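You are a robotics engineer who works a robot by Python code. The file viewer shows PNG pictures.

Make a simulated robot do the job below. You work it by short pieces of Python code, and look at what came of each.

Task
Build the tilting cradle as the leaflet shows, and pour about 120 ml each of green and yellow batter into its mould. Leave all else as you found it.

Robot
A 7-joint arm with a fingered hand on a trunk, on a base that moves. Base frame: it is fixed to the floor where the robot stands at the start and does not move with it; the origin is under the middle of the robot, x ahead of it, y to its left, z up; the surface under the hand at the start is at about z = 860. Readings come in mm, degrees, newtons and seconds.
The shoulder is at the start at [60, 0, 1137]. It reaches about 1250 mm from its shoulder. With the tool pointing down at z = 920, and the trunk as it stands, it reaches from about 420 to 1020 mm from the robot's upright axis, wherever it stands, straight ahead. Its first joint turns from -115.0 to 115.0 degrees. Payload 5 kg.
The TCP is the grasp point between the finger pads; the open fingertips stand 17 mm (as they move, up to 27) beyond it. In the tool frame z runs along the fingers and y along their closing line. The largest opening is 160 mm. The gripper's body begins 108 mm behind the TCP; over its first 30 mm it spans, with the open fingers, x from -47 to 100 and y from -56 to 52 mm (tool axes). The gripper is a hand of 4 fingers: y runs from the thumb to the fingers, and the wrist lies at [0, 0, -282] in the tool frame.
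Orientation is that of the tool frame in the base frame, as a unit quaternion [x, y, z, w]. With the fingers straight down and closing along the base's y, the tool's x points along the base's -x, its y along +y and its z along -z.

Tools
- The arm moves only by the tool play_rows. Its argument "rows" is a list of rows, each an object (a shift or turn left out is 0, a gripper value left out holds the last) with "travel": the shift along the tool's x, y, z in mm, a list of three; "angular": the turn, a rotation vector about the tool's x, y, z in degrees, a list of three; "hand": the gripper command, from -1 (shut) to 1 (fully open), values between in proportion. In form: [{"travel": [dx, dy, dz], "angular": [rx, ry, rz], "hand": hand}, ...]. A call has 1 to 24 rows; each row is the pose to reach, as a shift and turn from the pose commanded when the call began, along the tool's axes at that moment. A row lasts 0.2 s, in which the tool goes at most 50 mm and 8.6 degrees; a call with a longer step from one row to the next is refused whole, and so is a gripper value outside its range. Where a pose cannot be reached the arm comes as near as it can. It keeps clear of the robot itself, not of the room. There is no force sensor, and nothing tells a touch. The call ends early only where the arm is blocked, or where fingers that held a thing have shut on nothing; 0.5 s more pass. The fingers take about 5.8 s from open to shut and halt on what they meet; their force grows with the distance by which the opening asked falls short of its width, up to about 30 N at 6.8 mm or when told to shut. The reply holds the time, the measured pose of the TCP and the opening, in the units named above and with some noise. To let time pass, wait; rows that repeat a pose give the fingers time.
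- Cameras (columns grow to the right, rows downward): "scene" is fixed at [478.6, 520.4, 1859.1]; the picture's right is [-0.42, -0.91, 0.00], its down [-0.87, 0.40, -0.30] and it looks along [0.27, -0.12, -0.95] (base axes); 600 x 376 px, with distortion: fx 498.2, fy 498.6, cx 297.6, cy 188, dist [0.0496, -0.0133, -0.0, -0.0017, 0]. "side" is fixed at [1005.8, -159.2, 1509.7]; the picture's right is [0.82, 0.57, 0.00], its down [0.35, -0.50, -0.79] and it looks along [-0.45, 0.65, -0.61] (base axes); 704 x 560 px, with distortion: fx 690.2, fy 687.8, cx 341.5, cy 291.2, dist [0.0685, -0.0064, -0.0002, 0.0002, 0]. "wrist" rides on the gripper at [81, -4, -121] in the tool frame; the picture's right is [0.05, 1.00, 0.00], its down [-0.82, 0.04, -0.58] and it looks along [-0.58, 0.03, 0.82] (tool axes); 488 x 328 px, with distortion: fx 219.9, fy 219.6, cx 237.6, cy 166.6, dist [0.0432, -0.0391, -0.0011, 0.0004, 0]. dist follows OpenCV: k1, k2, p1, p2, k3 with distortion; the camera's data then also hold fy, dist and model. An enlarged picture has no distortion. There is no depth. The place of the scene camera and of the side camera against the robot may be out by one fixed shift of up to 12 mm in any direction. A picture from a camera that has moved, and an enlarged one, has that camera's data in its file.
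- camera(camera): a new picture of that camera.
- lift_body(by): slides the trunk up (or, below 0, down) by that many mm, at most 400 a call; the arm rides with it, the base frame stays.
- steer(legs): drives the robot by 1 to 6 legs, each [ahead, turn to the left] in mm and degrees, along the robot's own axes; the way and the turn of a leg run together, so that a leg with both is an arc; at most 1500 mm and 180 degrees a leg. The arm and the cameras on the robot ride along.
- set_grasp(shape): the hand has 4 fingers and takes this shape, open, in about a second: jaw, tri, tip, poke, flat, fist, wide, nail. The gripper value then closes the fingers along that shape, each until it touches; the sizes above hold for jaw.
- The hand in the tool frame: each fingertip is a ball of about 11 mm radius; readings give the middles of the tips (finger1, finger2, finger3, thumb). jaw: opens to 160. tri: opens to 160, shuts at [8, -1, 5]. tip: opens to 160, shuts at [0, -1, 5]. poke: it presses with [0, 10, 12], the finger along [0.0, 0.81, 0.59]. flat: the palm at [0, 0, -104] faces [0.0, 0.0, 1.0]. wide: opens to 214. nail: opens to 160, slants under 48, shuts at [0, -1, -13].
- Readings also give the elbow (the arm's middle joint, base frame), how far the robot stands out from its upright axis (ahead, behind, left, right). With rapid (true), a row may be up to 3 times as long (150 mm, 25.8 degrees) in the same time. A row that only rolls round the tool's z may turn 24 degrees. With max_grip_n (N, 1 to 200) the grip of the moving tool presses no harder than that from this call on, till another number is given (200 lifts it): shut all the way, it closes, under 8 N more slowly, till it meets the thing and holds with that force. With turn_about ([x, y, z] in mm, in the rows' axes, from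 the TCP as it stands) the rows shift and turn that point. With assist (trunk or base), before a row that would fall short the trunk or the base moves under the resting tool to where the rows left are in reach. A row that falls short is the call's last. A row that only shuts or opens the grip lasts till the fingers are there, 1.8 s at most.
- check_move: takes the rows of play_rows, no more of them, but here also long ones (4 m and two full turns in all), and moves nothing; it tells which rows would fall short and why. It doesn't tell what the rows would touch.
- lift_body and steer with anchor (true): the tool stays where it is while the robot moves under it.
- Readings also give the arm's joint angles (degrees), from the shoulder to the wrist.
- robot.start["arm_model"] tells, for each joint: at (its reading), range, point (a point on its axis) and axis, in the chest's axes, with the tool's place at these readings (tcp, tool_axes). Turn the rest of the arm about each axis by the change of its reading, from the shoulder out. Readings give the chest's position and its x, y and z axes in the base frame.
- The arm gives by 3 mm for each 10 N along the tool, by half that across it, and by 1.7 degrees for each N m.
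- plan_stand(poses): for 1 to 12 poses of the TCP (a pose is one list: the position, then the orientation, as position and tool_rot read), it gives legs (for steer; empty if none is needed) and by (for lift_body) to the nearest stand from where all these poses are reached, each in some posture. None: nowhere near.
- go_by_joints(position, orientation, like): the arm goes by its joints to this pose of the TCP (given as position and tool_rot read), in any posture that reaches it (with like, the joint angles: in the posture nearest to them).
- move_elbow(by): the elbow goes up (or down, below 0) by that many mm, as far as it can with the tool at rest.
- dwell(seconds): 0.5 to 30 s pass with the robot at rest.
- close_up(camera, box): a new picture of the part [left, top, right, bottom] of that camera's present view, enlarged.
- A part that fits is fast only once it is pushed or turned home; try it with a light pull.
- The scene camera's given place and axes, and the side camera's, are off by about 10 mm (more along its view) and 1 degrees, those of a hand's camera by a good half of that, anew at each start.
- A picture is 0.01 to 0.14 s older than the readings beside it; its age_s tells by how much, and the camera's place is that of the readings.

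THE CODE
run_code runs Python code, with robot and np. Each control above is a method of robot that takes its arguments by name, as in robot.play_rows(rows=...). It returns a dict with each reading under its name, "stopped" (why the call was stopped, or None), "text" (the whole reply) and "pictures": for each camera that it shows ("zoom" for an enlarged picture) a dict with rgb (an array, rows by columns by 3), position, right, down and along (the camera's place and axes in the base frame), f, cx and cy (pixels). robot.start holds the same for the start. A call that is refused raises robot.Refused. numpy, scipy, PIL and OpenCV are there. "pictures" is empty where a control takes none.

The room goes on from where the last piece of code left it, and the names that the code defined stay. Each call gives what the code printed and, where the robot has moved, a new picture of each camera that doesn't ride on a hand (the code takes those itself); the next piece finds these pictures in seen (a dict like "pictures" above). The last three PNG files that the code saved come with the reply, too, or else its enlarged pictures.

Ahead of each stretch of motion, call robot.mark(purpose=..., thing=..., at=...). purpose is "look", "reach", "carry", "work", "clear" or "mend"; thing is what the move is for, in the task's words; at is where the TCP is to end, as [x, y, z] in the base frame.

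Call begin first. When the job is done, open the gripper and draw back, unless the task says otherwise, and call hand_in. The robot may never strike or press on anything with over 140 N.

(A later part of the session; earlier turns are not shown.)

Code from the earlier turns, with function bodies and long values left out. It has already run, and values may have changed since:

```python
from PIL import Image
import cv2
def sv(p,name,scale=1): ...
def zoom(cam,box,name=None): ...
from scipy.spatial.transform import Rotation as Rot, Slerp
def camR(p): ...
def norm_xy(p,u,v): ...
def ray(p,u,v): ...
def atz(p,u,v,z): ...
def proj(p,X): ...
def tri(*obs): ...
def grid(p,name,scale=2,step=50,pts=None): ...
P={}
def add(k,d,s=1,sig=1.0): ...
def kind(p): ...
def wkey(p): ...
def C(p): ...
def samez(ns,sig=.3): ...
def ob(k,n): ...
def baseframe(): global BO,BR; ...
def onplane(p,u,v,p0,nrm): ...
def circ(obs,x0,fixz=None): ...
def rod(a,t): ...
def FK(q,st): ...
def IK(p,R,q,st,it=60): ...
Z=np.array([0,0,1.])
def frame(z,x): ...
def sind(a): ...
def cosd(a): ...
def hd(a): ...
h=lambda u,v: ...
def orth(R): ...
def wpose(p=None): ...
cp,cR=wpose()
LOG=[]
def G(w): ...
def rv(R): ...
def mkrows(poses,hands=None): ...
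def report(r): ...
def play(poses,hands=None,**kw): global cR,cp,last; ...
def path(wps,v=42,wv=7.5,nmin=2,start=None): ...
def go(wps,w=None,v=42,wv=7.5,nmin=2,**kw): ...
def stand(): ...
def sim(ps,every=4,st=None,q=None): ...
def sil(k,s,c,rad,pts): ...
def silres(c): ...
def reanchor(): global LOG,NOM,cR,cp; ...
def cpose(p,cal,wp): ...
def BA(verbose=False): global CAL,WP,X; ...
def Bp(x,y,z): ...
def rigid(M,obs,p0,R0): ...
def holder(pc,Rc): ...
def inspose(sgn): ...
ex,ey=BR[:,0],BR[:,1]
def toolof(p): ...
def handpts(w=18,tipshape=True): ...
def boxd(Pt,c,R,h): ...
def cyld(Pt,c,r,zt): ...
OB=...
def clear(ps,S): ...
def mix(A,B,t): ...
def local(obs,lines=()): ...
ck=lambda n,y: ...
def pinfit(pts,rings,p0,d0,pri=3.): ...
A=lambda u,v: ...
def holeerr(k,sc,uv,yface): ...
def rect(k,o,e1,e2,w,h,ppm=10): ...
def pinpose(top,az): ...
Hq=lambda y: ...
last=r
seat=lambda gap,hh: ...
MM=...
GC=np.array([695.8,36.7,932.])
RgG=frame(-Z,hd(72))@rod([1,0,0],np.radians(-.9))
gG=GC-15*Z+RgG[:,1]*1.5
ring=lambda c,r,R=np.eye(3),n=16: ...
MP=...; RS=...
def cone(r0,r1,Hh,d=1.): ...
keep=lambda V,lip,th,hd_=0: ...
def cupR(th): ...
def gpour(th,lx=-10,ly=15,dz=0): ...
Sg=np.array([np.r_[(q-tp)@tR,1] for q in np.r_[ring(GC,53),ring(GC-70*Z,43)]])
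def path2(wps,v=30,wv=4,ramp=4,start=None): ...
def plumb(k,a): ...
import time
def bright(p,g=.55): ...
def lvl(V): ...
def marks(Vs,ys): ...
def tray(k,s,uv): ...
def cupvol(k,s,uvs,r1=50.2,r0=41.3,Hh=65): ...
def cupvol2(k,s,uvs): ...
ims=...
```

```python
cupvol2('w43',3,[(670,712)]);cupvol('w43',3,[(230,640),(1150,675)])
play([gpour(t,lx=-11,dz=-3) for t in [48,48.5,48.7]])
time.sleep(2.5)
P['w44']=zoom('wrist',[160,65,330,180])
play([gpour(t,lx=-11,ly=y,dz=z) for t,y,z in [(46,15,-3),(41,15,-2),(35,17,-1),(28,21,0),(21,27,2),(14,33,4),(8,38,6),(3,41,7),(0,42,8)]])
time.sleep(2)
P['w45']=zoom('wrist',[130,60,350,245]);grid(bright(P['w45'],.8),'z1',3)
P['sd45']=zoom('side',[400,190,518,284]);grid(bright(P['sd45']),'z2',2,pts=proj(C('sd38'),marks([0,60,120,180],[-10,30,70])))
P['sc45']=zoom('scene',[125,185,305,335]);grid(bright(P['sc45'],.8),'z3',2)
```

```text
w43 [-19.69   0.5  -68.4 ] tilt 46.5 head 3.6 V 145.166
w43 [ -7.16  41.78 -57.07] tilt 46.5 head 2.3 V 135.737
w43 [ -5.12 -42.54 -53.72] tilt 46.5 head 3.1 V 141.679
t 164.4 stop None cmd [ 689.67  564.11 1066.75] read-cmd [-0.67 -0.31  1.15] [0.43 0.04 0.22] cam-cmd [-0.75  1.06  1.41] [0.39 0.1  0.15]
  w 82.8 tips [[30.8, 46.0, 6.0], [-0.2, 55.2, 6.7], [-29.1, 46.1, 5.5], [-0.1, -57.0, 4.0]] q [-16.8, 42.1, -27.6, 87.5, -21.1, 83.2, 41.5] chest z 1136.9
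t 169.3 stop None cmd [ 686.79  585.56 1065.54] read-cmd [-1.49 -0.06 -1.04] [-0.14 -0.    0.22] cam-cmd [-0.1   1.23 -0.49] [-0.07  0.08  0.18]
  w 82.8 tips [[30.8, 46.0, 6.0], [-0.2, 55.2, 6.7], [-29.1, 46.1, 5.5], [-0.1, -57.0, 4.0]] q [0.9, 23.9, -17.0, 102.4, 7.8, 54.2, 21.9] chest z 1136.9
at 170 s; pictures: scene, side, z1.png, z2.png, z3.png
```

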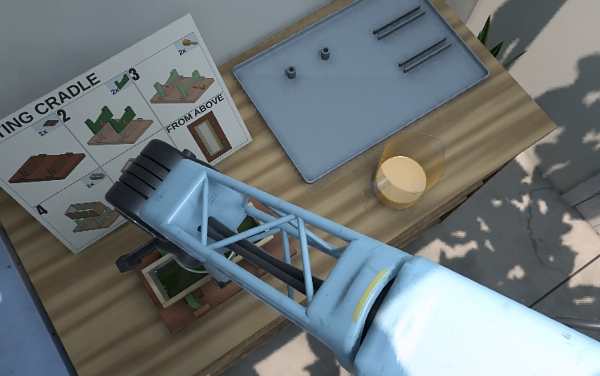

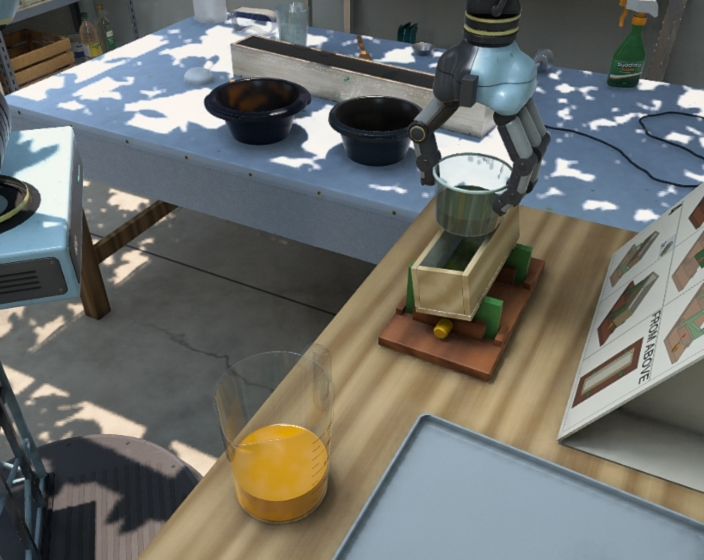

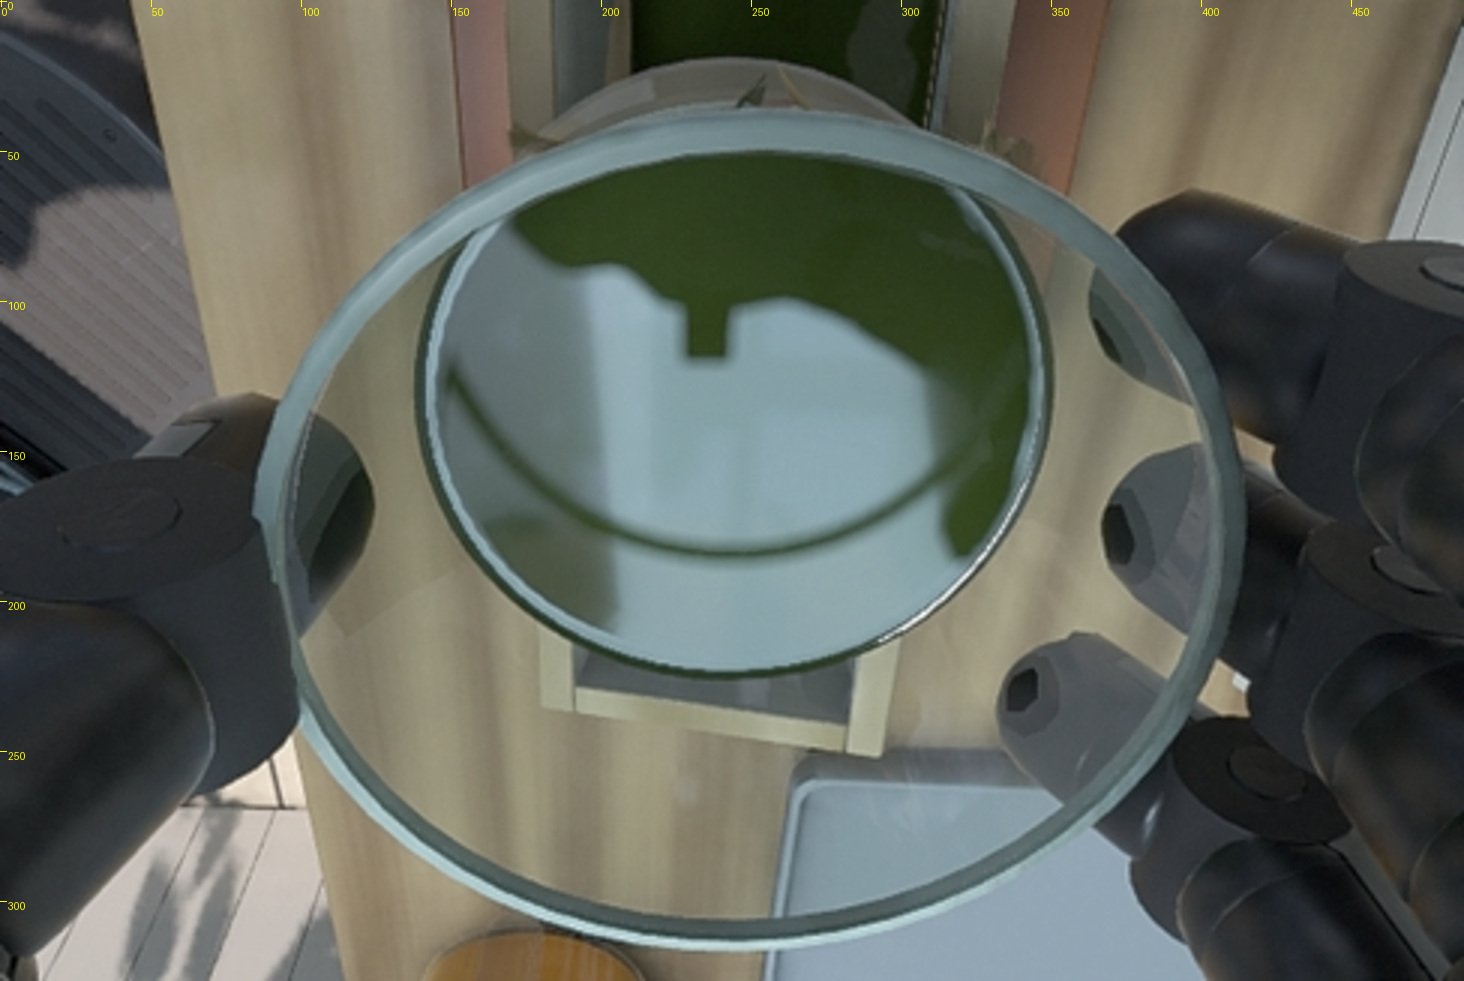

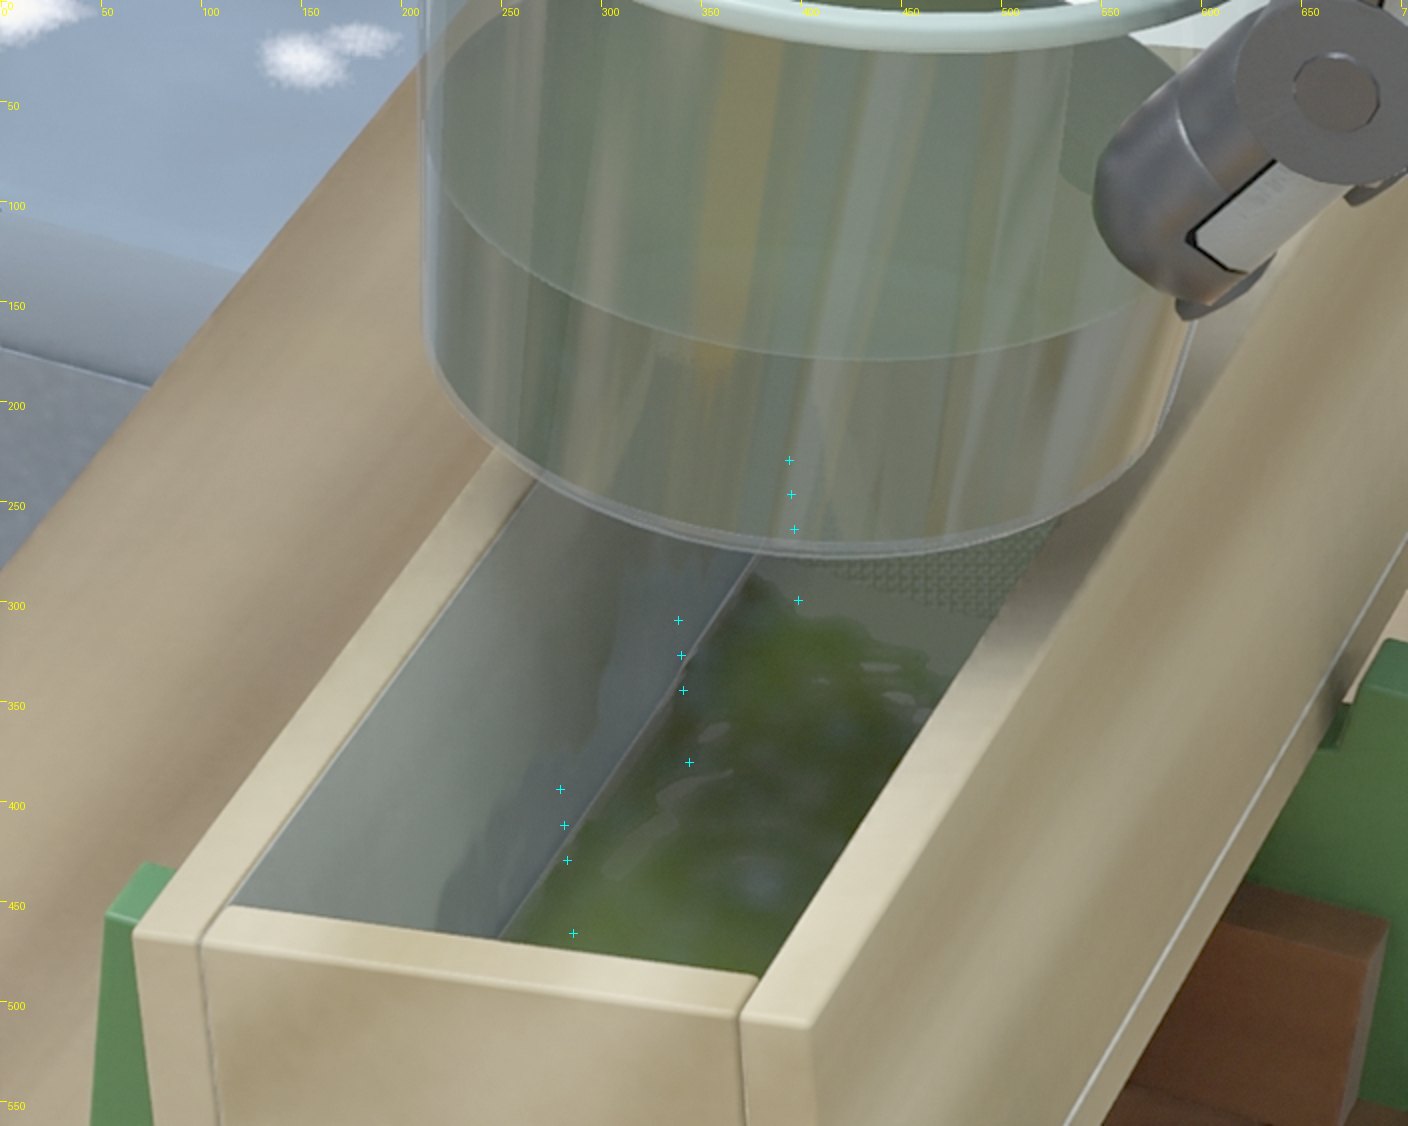

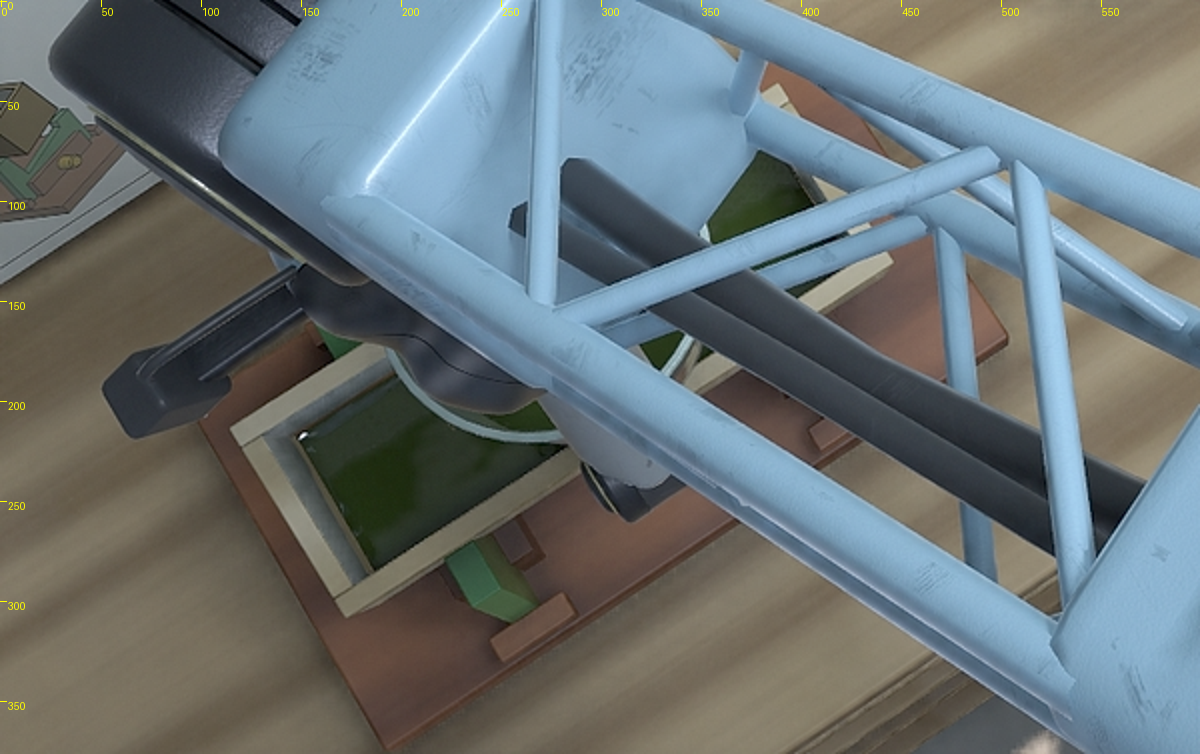

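```python
cupvol('w35',3,[(725,780)]);cupvol('w45',3,[(728,681)])
P['w46']=zoom('wrist',[180,0,320,94]);grid(bright(P['w46'],.7),'z3',2,pts=proj(C('w46'),np.r_[marks([0,60,120,180],[40,70]),[MP+RS@[x,y,z] for x in (-29.8,29.8) for y in (50,70) for z in (0,)],[MP+RS@[29.8,y,-60.3] for y in (40,70)]]))
P['sd46']=zoom('side',[400,190,518,284])
ims=[]
for k in ['sdE','sd46']:
    im=rect(k,MP+RS@[-29.8,-50,5],RS[:,1],-RS[:,2],130,80,6);im=(255*(im/255.)**.5).astype(np.uint8)
    for V in (0,60,120,180): im[int((5+60.3-lvl(V))*6),::12]=(0,255,255)
    im[30,::12]=(255,0,0);ims.append(im)
Image.fromarray(np.vstack(ims)).save('z1.png')
P['sc46']=zoom('scene',[125,250,225,313]);grid(bright(P['sc46'],.7),'z2',2,pts=proj(C('sc46'),np.array(list(MM.values()))@RS.T+MP))
```

```text
w35 [-46.76  -1.03 -25.05] tilt 0.1 head -25.3 V 261.082
w45 [-44.13  -1.71 -44.1 ] tilt 0.3 head -44.4 V 137.037
at 170 s; pictures: z3.png, z1.png, z2.png
```

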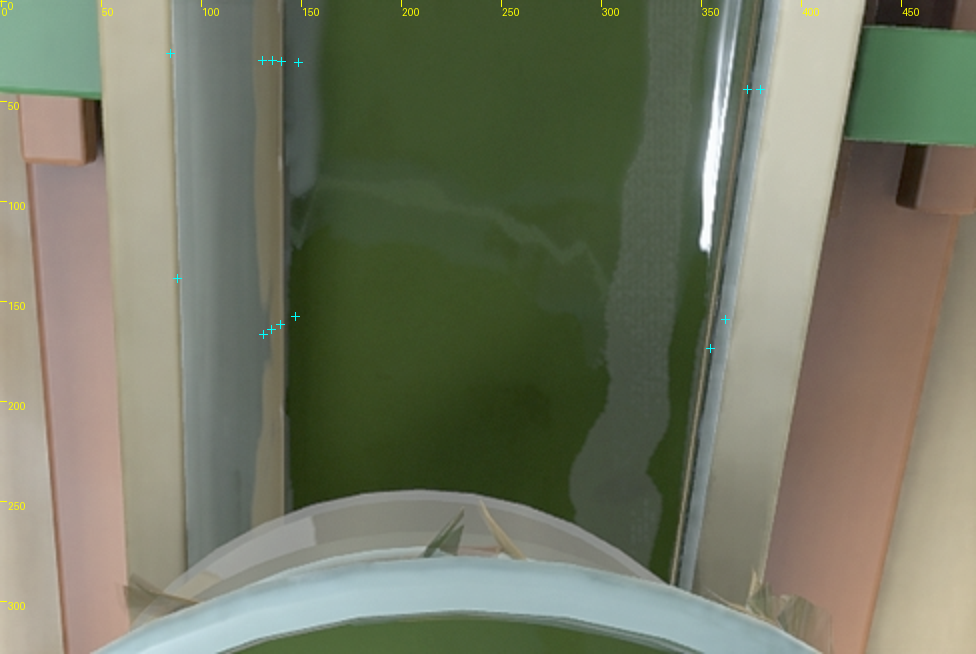

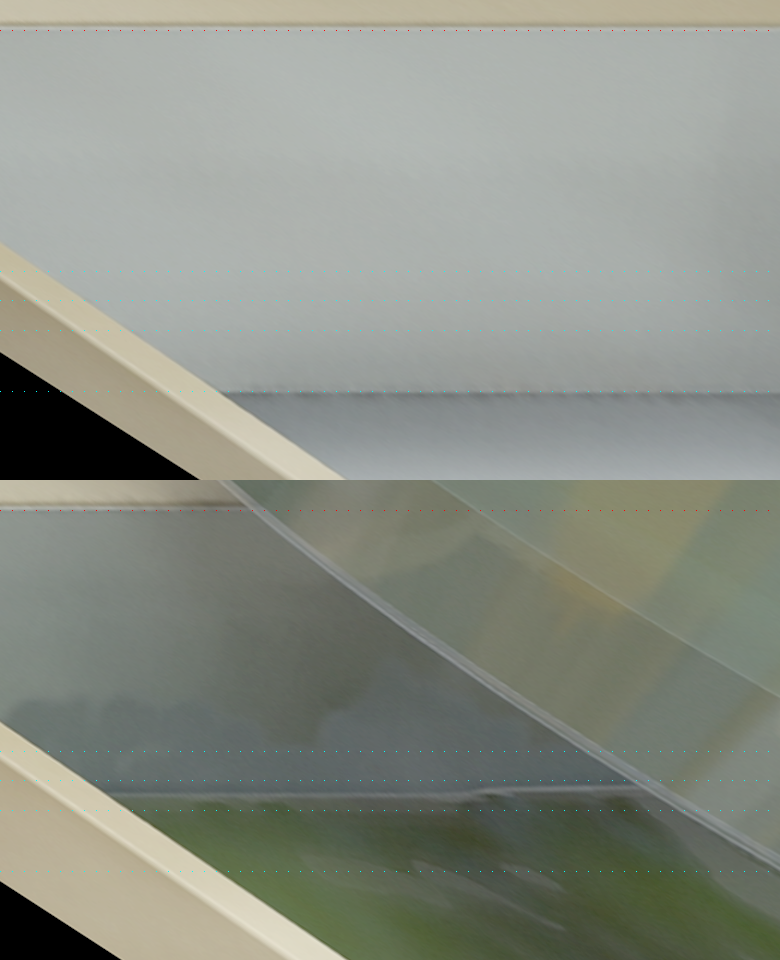

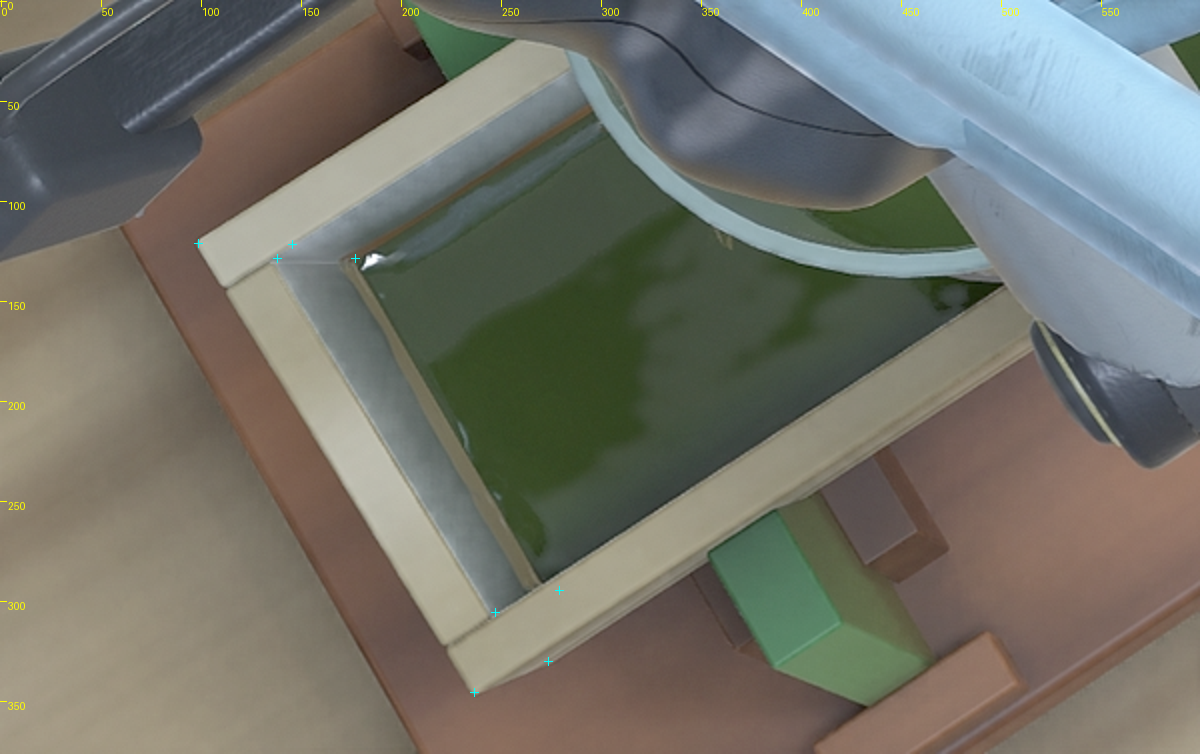

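```python
JC=np.array([675.3,195.4,1005.]);RJ0=frame(Z,hd(-81))
def jgrasp(az,be,zc):
    R=frame(cosd(be)*hd(az)-sind(be)*Z,Z);return np.array([JC[0],JC[1],zc])-R@[0,-1,5],R
def mkj(az,be,zc,yaw=0):
    g,R=jgrasp(az,be,zc);a=(JC+RJ0@[71,0,-1]-g)@R;B=RJ0.T@R
    def jp(th,lx=-10,ly=5,z=None,dz=0):
        Rj=rod(Z,np.radians(yaw))@frame(Z,-ey)@rod([0,1,0],np.radians(th));lip=Bp(lx,ly,0)
        lip[2]=(1008+max(143*cosd(th)-22*sind(th),95*cosd(th)+10*sind(th)) if z is None else z)+dz
        return lip-Rj@B@a,Rj@B
    return g,R,a,jp
for st in [stand(),stand()[:3]+(1270,),(133-114,162-139,50.6,1137)]:
  for be,yaw in [(25,0),(25,20)]:
    g,R,a,jp=mkj(28,be,938,yaw);print(np.round(st),be,yaw)
    for n,(p,Rr) in dict(pre=(g-65*hd(28)+45*Z,R),g=(g,R),lift=(g+160*Z+[10,60,0],R),p0=jp(0,ly=-60),p75=jp(75)).items():
        w_=p-282*Rr[:,2];az=np.degrees(np.arctan2(w_[1]-st[1],w_[0]-st[0]))-st[2]
        q,e=IK(p,Rr,[-az,40,0,120,0,-60,90],st);print('  ',n,np.round(w_),np.round(q),round(e,1))
for uv in [(75,127),(83,178),(80,297)]: print([atz(C('sd0'),*uv,z).round() for z in (850,1000)])
```

```text
[ 132.  161.   51. 1137.] 25 0
   pre [ 389.   42. 1104.] [ 88.  26.  -0. 157. -64. -66.  87.] 0.0
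   g [ 446.   72. 1059.] [ 77.  35.  -0. 152. -52. -69.  84.] 0.0
   lift [ 456.  132. 1219.] [ 65.   5.   0. 153. -53. -50. 109.] 0.0
   p0 [ 455.  487. 1206.] [  6.  15.  -0. 141.  24. -42.  79.] 0.0
   p75 [ 452.  509. 1042.] [  4.  39.   0. 138.  10. -97. 157.] 0.0
[ 132.  161.   51. 1137.] 25 20
   pre [ 389.   42. 1104.] [ 88.  26.  -0. 157. -64. -66.  87.] 0.0
   g [ 446.   72. 1059.] [ 77.  35.  -0. 152. -52. -69.  84.] 0.0
   lift [ 456.  132. 1219.] [ 65.   5.   0. 153. -53. -50. 109.] 0.0
   p0 [ 485.  407. 1206.] [ 18.  13.   0. 144. -19. -43.  98.] 0.0
   p75 [ 496.  434. 1042.] [ 16.  38.   0. 140. -22. -99. 158.] 0.0
[ 132.  161.   51. 1270.] 25 0
   pre [ 389.   42. 1104.] [ 87.  52.  -0. 152. -58. -77.  68.] 0.0
   g [ 446.   72. 1059.] [ 76.  58.  -0. 145. -48. -80.  72.] 0.0
   lift [ 456.  132. 1219.] [ 65.  30.  -0. 154. -41. -68.  87.] 0.0
   p0 [ 455.  487. 1206.] [  6.  34.  -0. 141.  19. -60.  88.] 0.0
   p75 [ 452.  509. 1042.] [   5.   57.    1.  132.   10. -109.  159.] 0.0
[ 132.  161.   51. 1270.] 25 20
   pre [ 389.   42. 1104.] [ 87.  52.  -0. 152. -58. -77.  68.] 0.0
   g [ 446.   72. 1059.] [ 76.  58.  -0. 145. -48. -80.  72.] 0.0
   lift [ 456.  132. 1219.] [ 65.  30.  -0. 154. -41. -68.  87.] 0.0
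   p0 [ 485.  407. 1206.] [ 18.  33.  -0. 144. -15. -62.  91.] 0.0
   p75 [ 496.  434. 1042.] [  17.   57.    1.  134.  -24. -110.  153.] 0.0
[  19.   23.   51. 1137.] 25 0
   pre [ 389.   42. 1104.] [ 55.  27.  -0. 150. -33. -62.  92.] 0.0
   g [ 446.   72. 1059.] [ 50.  36.  -0. 142. -28. -63.  91.] 0.0
   lift [ 456.  132. 1219.] [ 42.  14.   0. 140. -27. -40. 103.] 0.0
   p0 [ 455.  487. 1206.] [  4.  28.  -0. 116.  34. -33.  69.] 0.0
   p75 [ 452.  509. 1042.] [  3.  45.   0. 114.  11. -79. 154.] 0.0
[  19.   23.   51. 1137.] 25 20
   pre [ 389.   42. 1104.] [ 55.  27.  -0. 150. -33. -62.  92.] 0.0
   g [ 446.   72. 1059.] [ 50.  36.  -0. 142. -28. -63.  91.] 0.0
   lift [ 456.  132. 1219.] [ 42.  14.   0. 140. -27. -40. 103.] 0.0
   p0 [ 485.  407. 1206.] [ 12.  26.   0. 121. -14. -32.  99.] 0.0
   p75 [ 496.  434. 1042.] [ 11.  44.   0. 117. -17. -82. 164.] 0.0
[array([-287.,  673.,  850.]), array([  11.,  482., 1000.])]
[array([-89., 534., 850.]), array([ 163.,  376., 1000.])]
[array([208., 291., 850.]), array([ 391.,  189., 1000.])]
at 170 s; pictures: none, as the robot has not moved
```

```python
R0g=cR.copy()
ps=path2([([775,400,1075],mix(RgG,R0g,.85)),([822,200,1055],mix(RgG,R0g,.4)),([765,55,1000],RgG),(gG+[8,0,35],RgG),(gG+[0,0,9],RgG)],v=45,wv=5.2,ramp=3.5)+[(gG+[0,0,3.5],RgG),(gG+[0,0,.3],RgG)]
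print(len(ps));clear(ps,np.r_[handpts(92,False),Sg])
robot.mark(purpose='carry',thing='cup of green batter',at=gG.tolist())
play(ps)
P['sc47']=zoom('scene',[410,85,530,190]);grid(P['sc47'],'z3',2,pts=proj(C('sc34'),np.r_[ring(GC,53),ring(GC-68*Z,43)]))
P['sc47b']=zoom('scene',[125,185,305,335]);grid(bright(P['sc47b'],.8),'z2',2)
P['sd47']=zoom('side',[420,185,538,279]);grid(bright(P['sd47'],.7),'z1',2,pts=proj(C('sd47'),marks([0,60,120,180,240],[30,101.8])))
```

```text
21
   jug (22, 20, [88.0, -4.0, -128.0])
   table (-1, 20, [-42.0, 12.0, 55.0])
   ch1 (53, 0, [-44.0, -5.0, 55.0])
   ch2 (65, 0, [42.0, 3.0, 55.0])
   mould (16, 0, [26.0, 32.0, 55.0])
t 174.6 stop None cmd [697.23  36.24 917.32] read-cmd [-0.13 -1.44 -1.62] [-0.08  0.17  0.18] cam-cmd [-0.82  0.23  0.28] [-0.2   0.16  0.22]
  w 82.8 tips [[30.8, 46.0, 6.0], [-0.2, 55.2, 6.7], [-29.1, 46.1, 5.5], [-0.1, -57.0, 4.0]] q [47.9, 29.1, -25.0, 120.3, 21.2, 34.0, -19.1] chest z 1136.9
at 176 s; pictures: scene, side, z3.png, z2.png, z1.png
```

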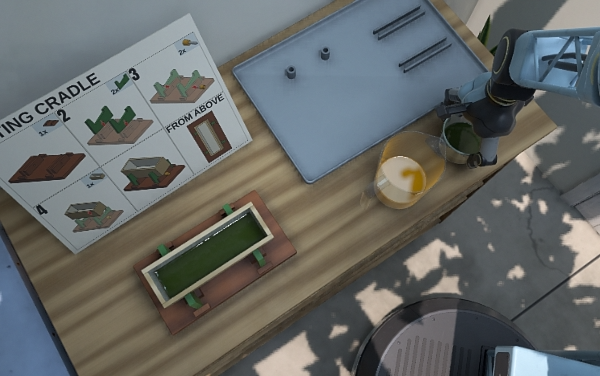

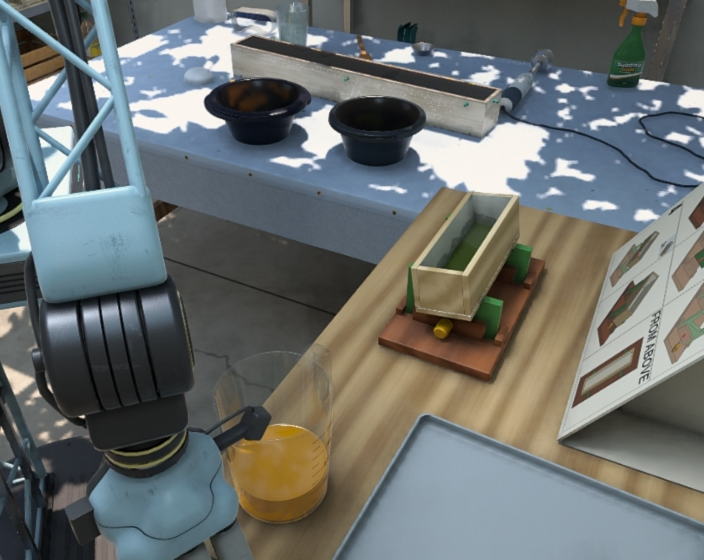

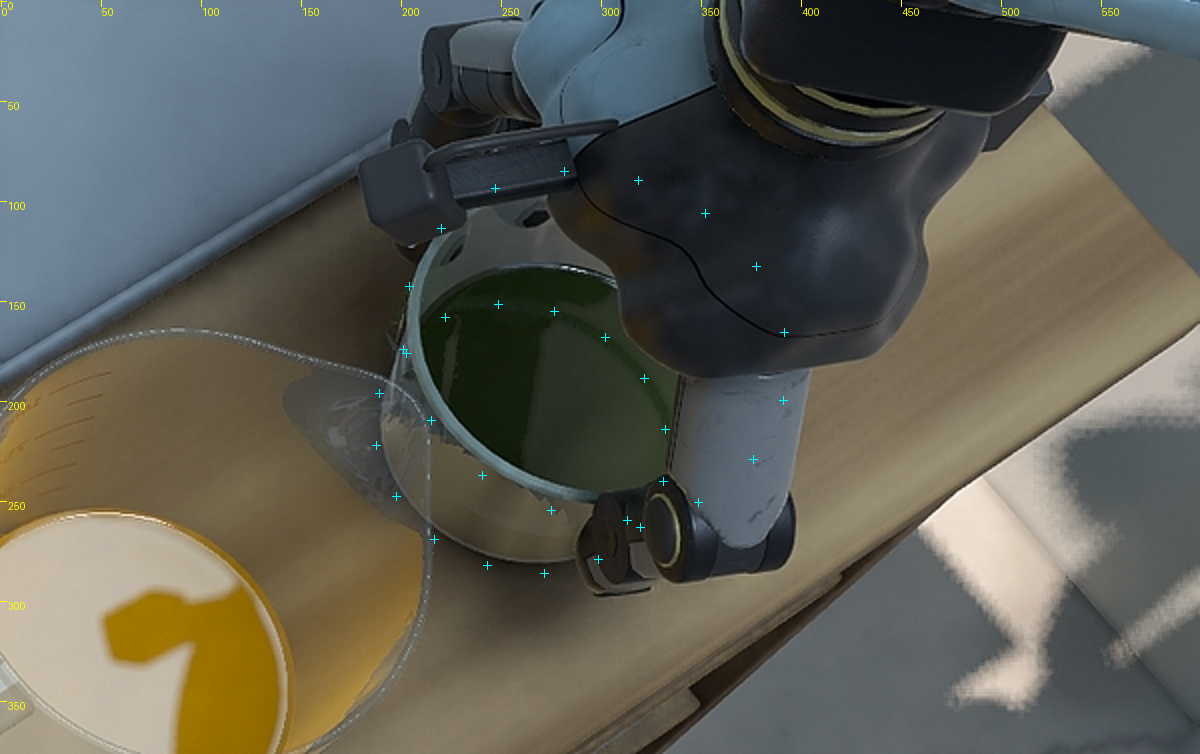

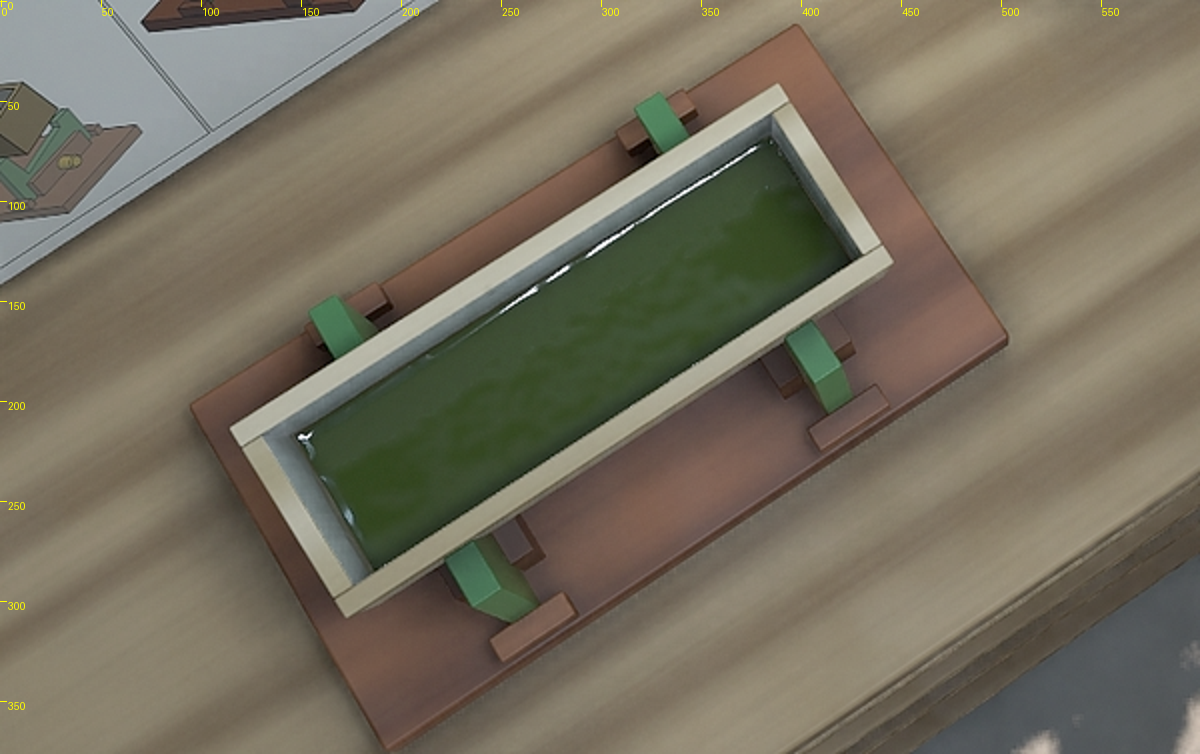

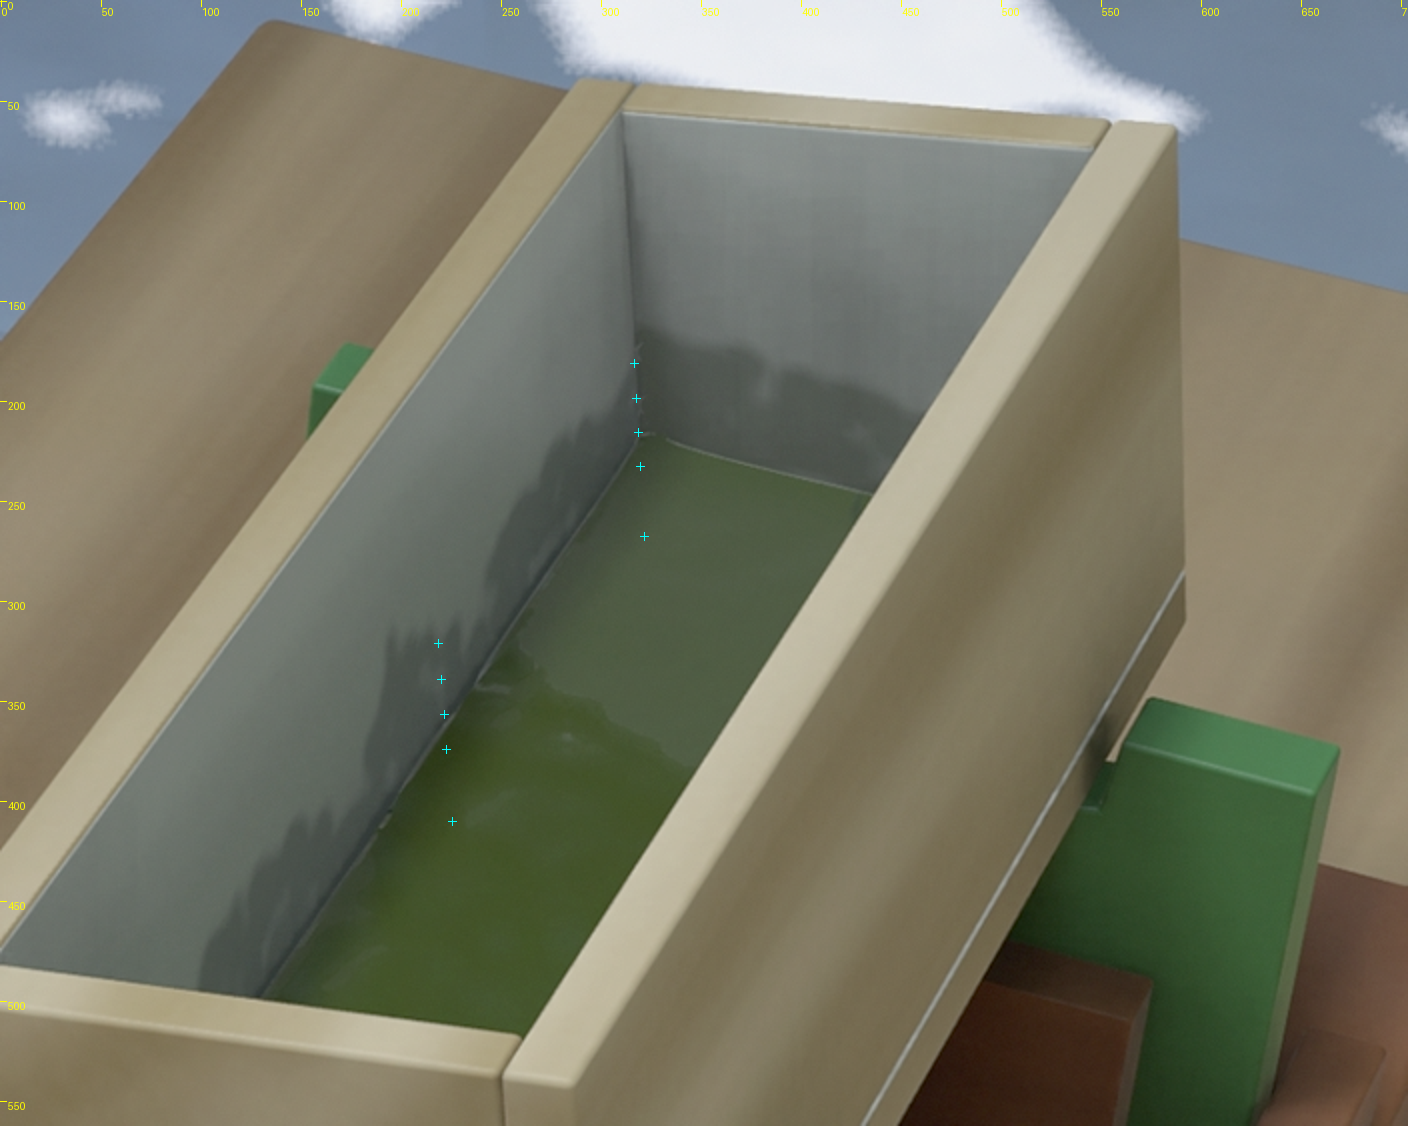

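```python
robot.mark(purpose='clear',thing='cup of green batter',at=(gG+[0,0,85]).tolist())
play([(cp,cR)],[G(122)]);LOG.pop()
assert last['gripper_width']>112
go([(gG+[0,0,85],RgG)],w=146,v=30)
robot.mark(purpose='reach',thing='jug of yellow batter',at=cp.tolist())
r=robot.steer(legs=[[-215,0]],anchor=True);last=r;print(r['text'])
wp,wR=wpose();cp=(wp+np.array(r['position']))/2;cR=orth(wR+Rot.from_quat(r['tool_rot']).as_matrix());print(cp)
P['sc48']=zoom('scene',[355,115,465,215]);grid(P['sc48'],'z1',2)
P['sd48']=zoom('side',[195,400,360,532]);grid(P['sd48'],'z2',2)
```

```text
t 177.5 stop None cmd [697.23  36.24 917.32] read-cmd [-0.03  0.86 -1.52] [-0.08  0.17  0.09] cam-cmd [-0.5  1.  -0.1] [-0.13  0.22  0.17]
  w 122.9 tips [[30.4, 71.0, 6.7], [0.2, 72.2, 7.1], [-29.5, 70.9, 7.0], [-0.6, -73.5, 4.1]] q [47.9, 29.1, -24.9, 120.4, 21.2, 33.9, -19.1] chest z 1136.9
t 178.9 stop None cmd [ 697.23   36.24 1002.02] read-cmd [-0.83 -2.64  0.78] [-0.08  0.17  0.02] cam-cmd [0.25 0.36 0.81] [-0.16  0.1   0.1 ]
  w 146.1 tips [[30.1, 83.4, 7.0], [0.4, 83.7, 6.5], [-29.4, 83.7, 6.7], [0.4, -85.5, 3.3]] q [43.9, 21.6, -29.3, 118.1, 15.1, 43.0, -13.9] chest z 1136.9
t: 183.9
position: [697.0, 37.6, 1001.3]
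tool_rot: [0.809, 0.588, 0.003, 0.006]
gripper_width: 146.2
shape: jaw
fingertips: [[30.1, 83.4, 7.0], [0.4, 83.7, 6.5], [-29.4, 83.7, 6.7], [0.4, -85.5, 3.3]]
joint angles: [31.8, 31.5, -25.5, 101.5, 16.5, 50.1, 4.0]
elbow: [320.3, 121.6, 1538.0]
trunk travel left (down, up): [-492.0, 498.0]
robot x, y, heading: [-1.4, -4.0, 50.7]
stands out: [576.0, 310.0, 350.0, 623.0]
chest position: [-2.5, -3.3, 1136.8]
chest axes: [[0.635, 0.7725, -0.0002], [-0.7725, 0.635, 0.0001], [0.0002, 0.0001, 1.0]]
[ 697.64   37.19 1001.69]
at 184 s; pictures: scene, side, z1.png, z2.png
```

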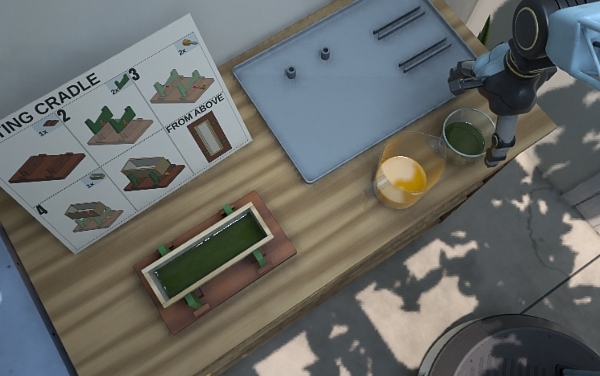

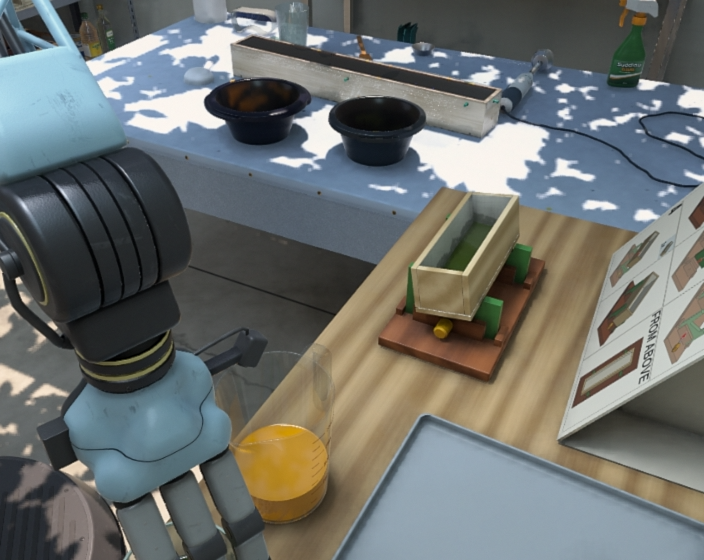

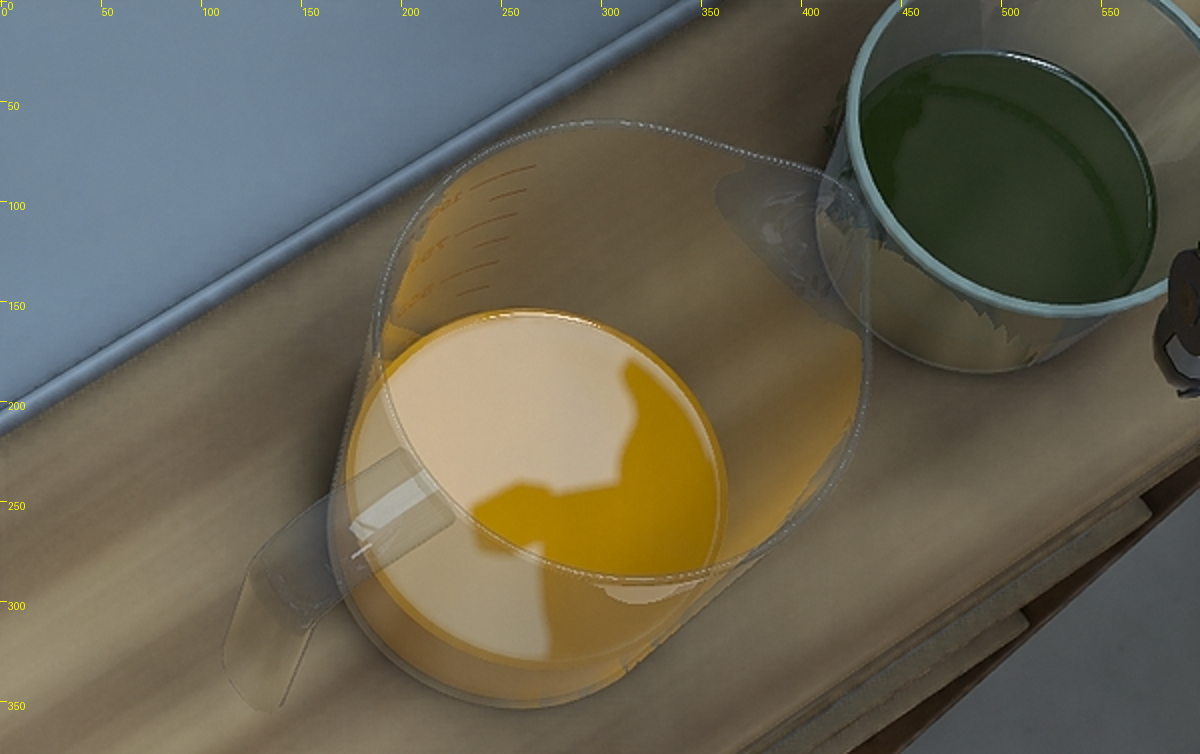

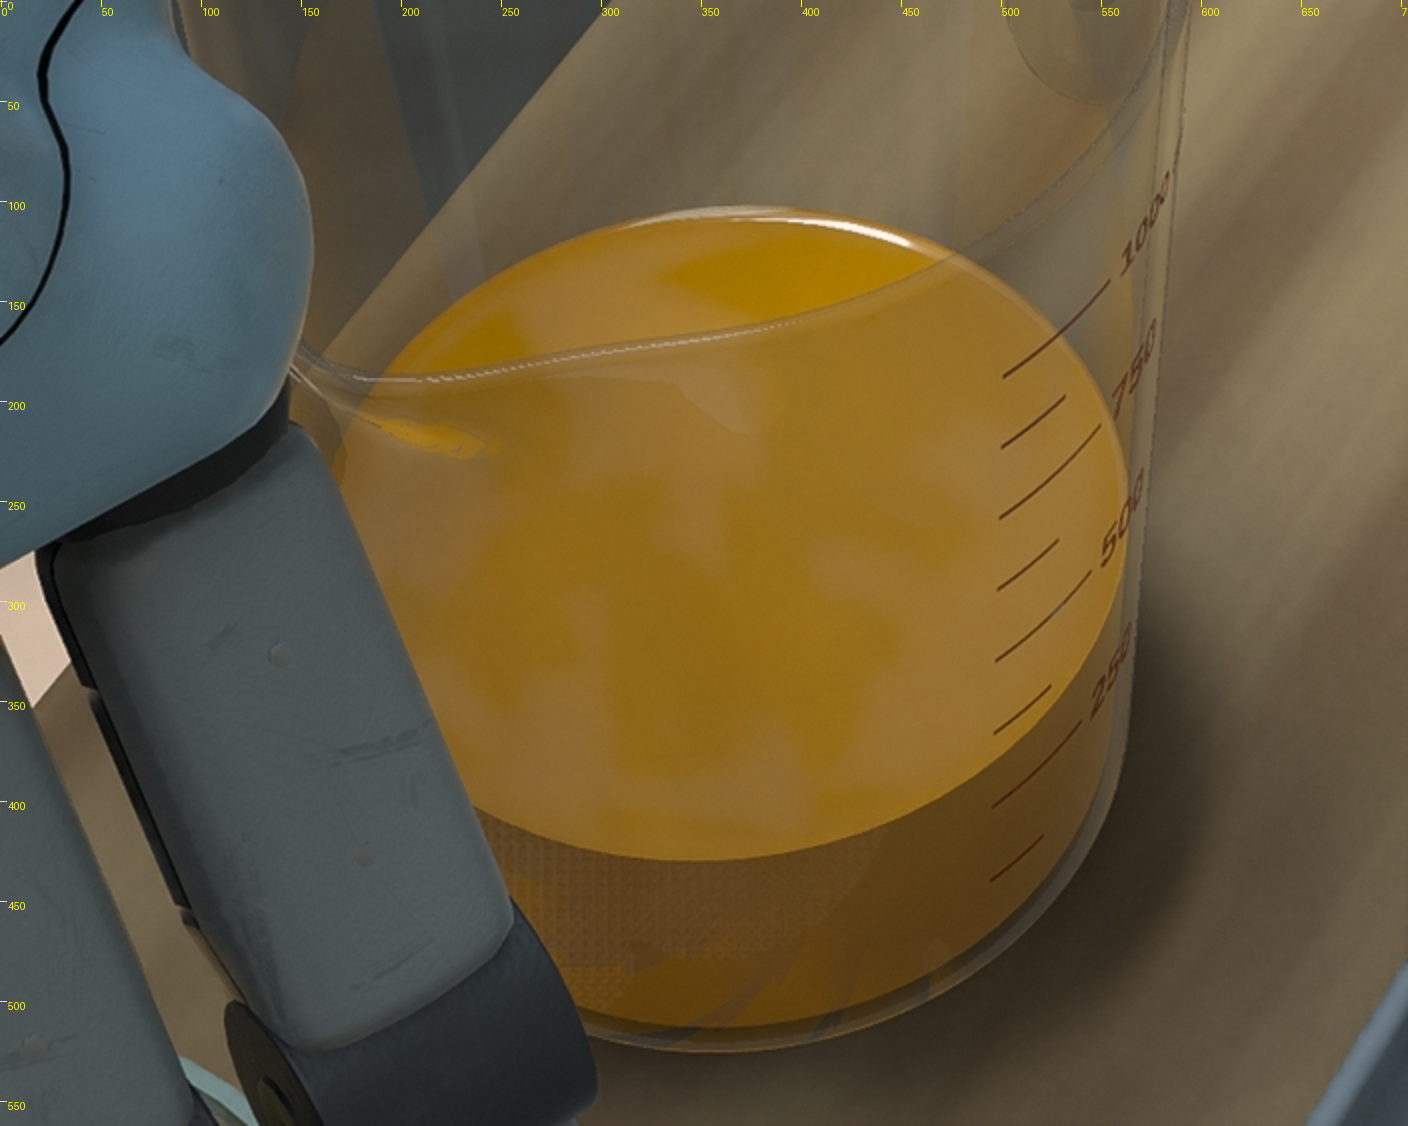

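```python
def hand2(w):
    S=[];yt=w/2+11;k=np.clip((yt-46)/45,0,1)
    for x in (-30,0,30):
        Pn=np.array([(x,yt,6),(x,yt+13.6-16*k,-15-3*k),(x,65+4*k,-56+4*k),(x,38,-104)])
        for a,b in zip(Pn,Pn[1:]):
            for t in (0,.33,.66): S.append((*(a+(b-a)*t),12))
    yt=w/2+13;Pn=np.array([(0,-yt,4),(0,-yt-7+14*k,-22),(0,-62-4*k,-55),(0,-33,-104)])
    for a,b in zip(Pn,Pn[1:]):
        for t in (0,.33,.66): S.append((*(a+(b-a)*t),14.5))
    for x in (-22,22):
        for y in (-28,0,28): S.append((x,y,-132,30))
    return np.array(S+[(88,-4,-128,24),(0,0,-180,42),(0,0,-225,48),(0,0,-282,68),(-50,-10,-145,24)],float)
def jugd(Q):
    q=(Q-JC)@RJ0;a=np.degrees(np.arctan2(q[:,1],q[:,0]));z=np.minimum(q[:,2],0)
    r=59.5+z*10/143+12.5*np.exp(-(a/18)**2)*np.clip(1+z/45,0,1)
    d=np.c_[np.hypot(q[:,0],q[:,1])-r,q[:,2]];return np.linalg.norm(np.maximum(d,0),axis=1)+np.minimum(d.max(1),0)
c=C('sc48')
for uv,z in [((255,555),990),((315,625),990),((222,655),895),((280,708),895)]: print((atz(c,*h(*uv),z)-JC)@RJ0)
OB['jug']=jugd
OB['handle']=lambda Q:np.minimum(boxd(Q,JC+RJ0@[-93,0,-63],RJ0,[6,12,57]),boxd(Q,JC+RJ0@[-76,0,-12],RJ0,[22,12,6]))
OB['cup']=lambda Q:cyld(Q,[696.5,35.5],53,932)
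gJ,RgJ,aJ,jp=mkj(30,27,936);eJ=hd(30)
ps=path([(np.array([655,95,1045.]),mix(cR,RgJ,.45)),(gJ-42*eJ+112*Z,mix(cR,RgJ,.88)),(gJ-38*eJ+55*Z,mix(cR,RgJ,.97)),(gJ-28*eJ+15*Z,RgJ),(gJ,RgJ)],v=36)
clear(ps[:-3],hand2(144));print();clear(ps[-4:],hand2(134))
print(len(ps),robot.check_move(rows=mkrows(ps))['text']);q=sim(ps,2)
print(robot.check_move(rows=mkrows(ps[2::3]+[(gJ,RgJ),(gJ+[15,40,140],RgJ),jp(10,ly=-130),jp(45),jp(62),jp(78)]))['text'])
```

```text
[-99.69  11.57 -15.  ]
[-98.62 -10.61 -15.  ]
[ -95.45   11.87 -110.  ]
[ -91.75   -8.47 -110.  ]
   jug (5, 11, [30.0, 83.0, 6.0])
   handle (41, 11, [0.0, -85.0, 4.0])
   cup (18, 11, [-30.0, 83.0, 6.0])

   jug (0, 0, [30.0, 78.0, 6.0])
   handle (7, 3, [0.0, -80.0, 4.0])
   table (35, 3, [-30.0, 78.0, 6.0])
   cup (3, 1, [-30.0, 80.0, -17.0])
15 every row is in reach
fingertips at the last pose, as now bent (base frame): [[732.0, 129.0, 962.0], [720.0, 122.0, 935.0], [708.0, 115.0, 908.0], [633.0, 268.0, 936.0]]
0 [ 693.   41. 1007.] [ 38.  29. -17. 103.  13.  48.   8.] 0.0
2 [ 675.   61. 1028.] [ 48.  22.  -6. 111.  19.  39.   9.] 0.0
4 [ 658.   87. 1043.] [ 56.  17.   2. 120.  37.  30.  -1.] 0.0
6 [ 646.  123. 1048.] [ 62.  14.   9. 128.  71.  23. -26.] 0.0
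8 [ 637.  162. 1050.] [ 57.  14.   7. 137. 117.  28. -61.] 0.0
10 [ 637.  172. 1021.] [ 52.  20.   2. 142. 141.  44. -79.] 0.0
12 [647. 178. 955.] [ 50.  32.   0. 142. 150.  57. -87.] 0.0
14 [672. 192. 938.] [ 48.  35.   1. 138. 152.  57. -87.] 0.0
every row is in reach
fingertips at the last pose, as now bent (base frame): [[727.0, 644.0, 1025.0], [711.0, 668.0, 1015.0], [696.0, 691.0, 1005.0], [644.0, 690.0, 1170.0]]
at 184 s; pictures: scene, side
```

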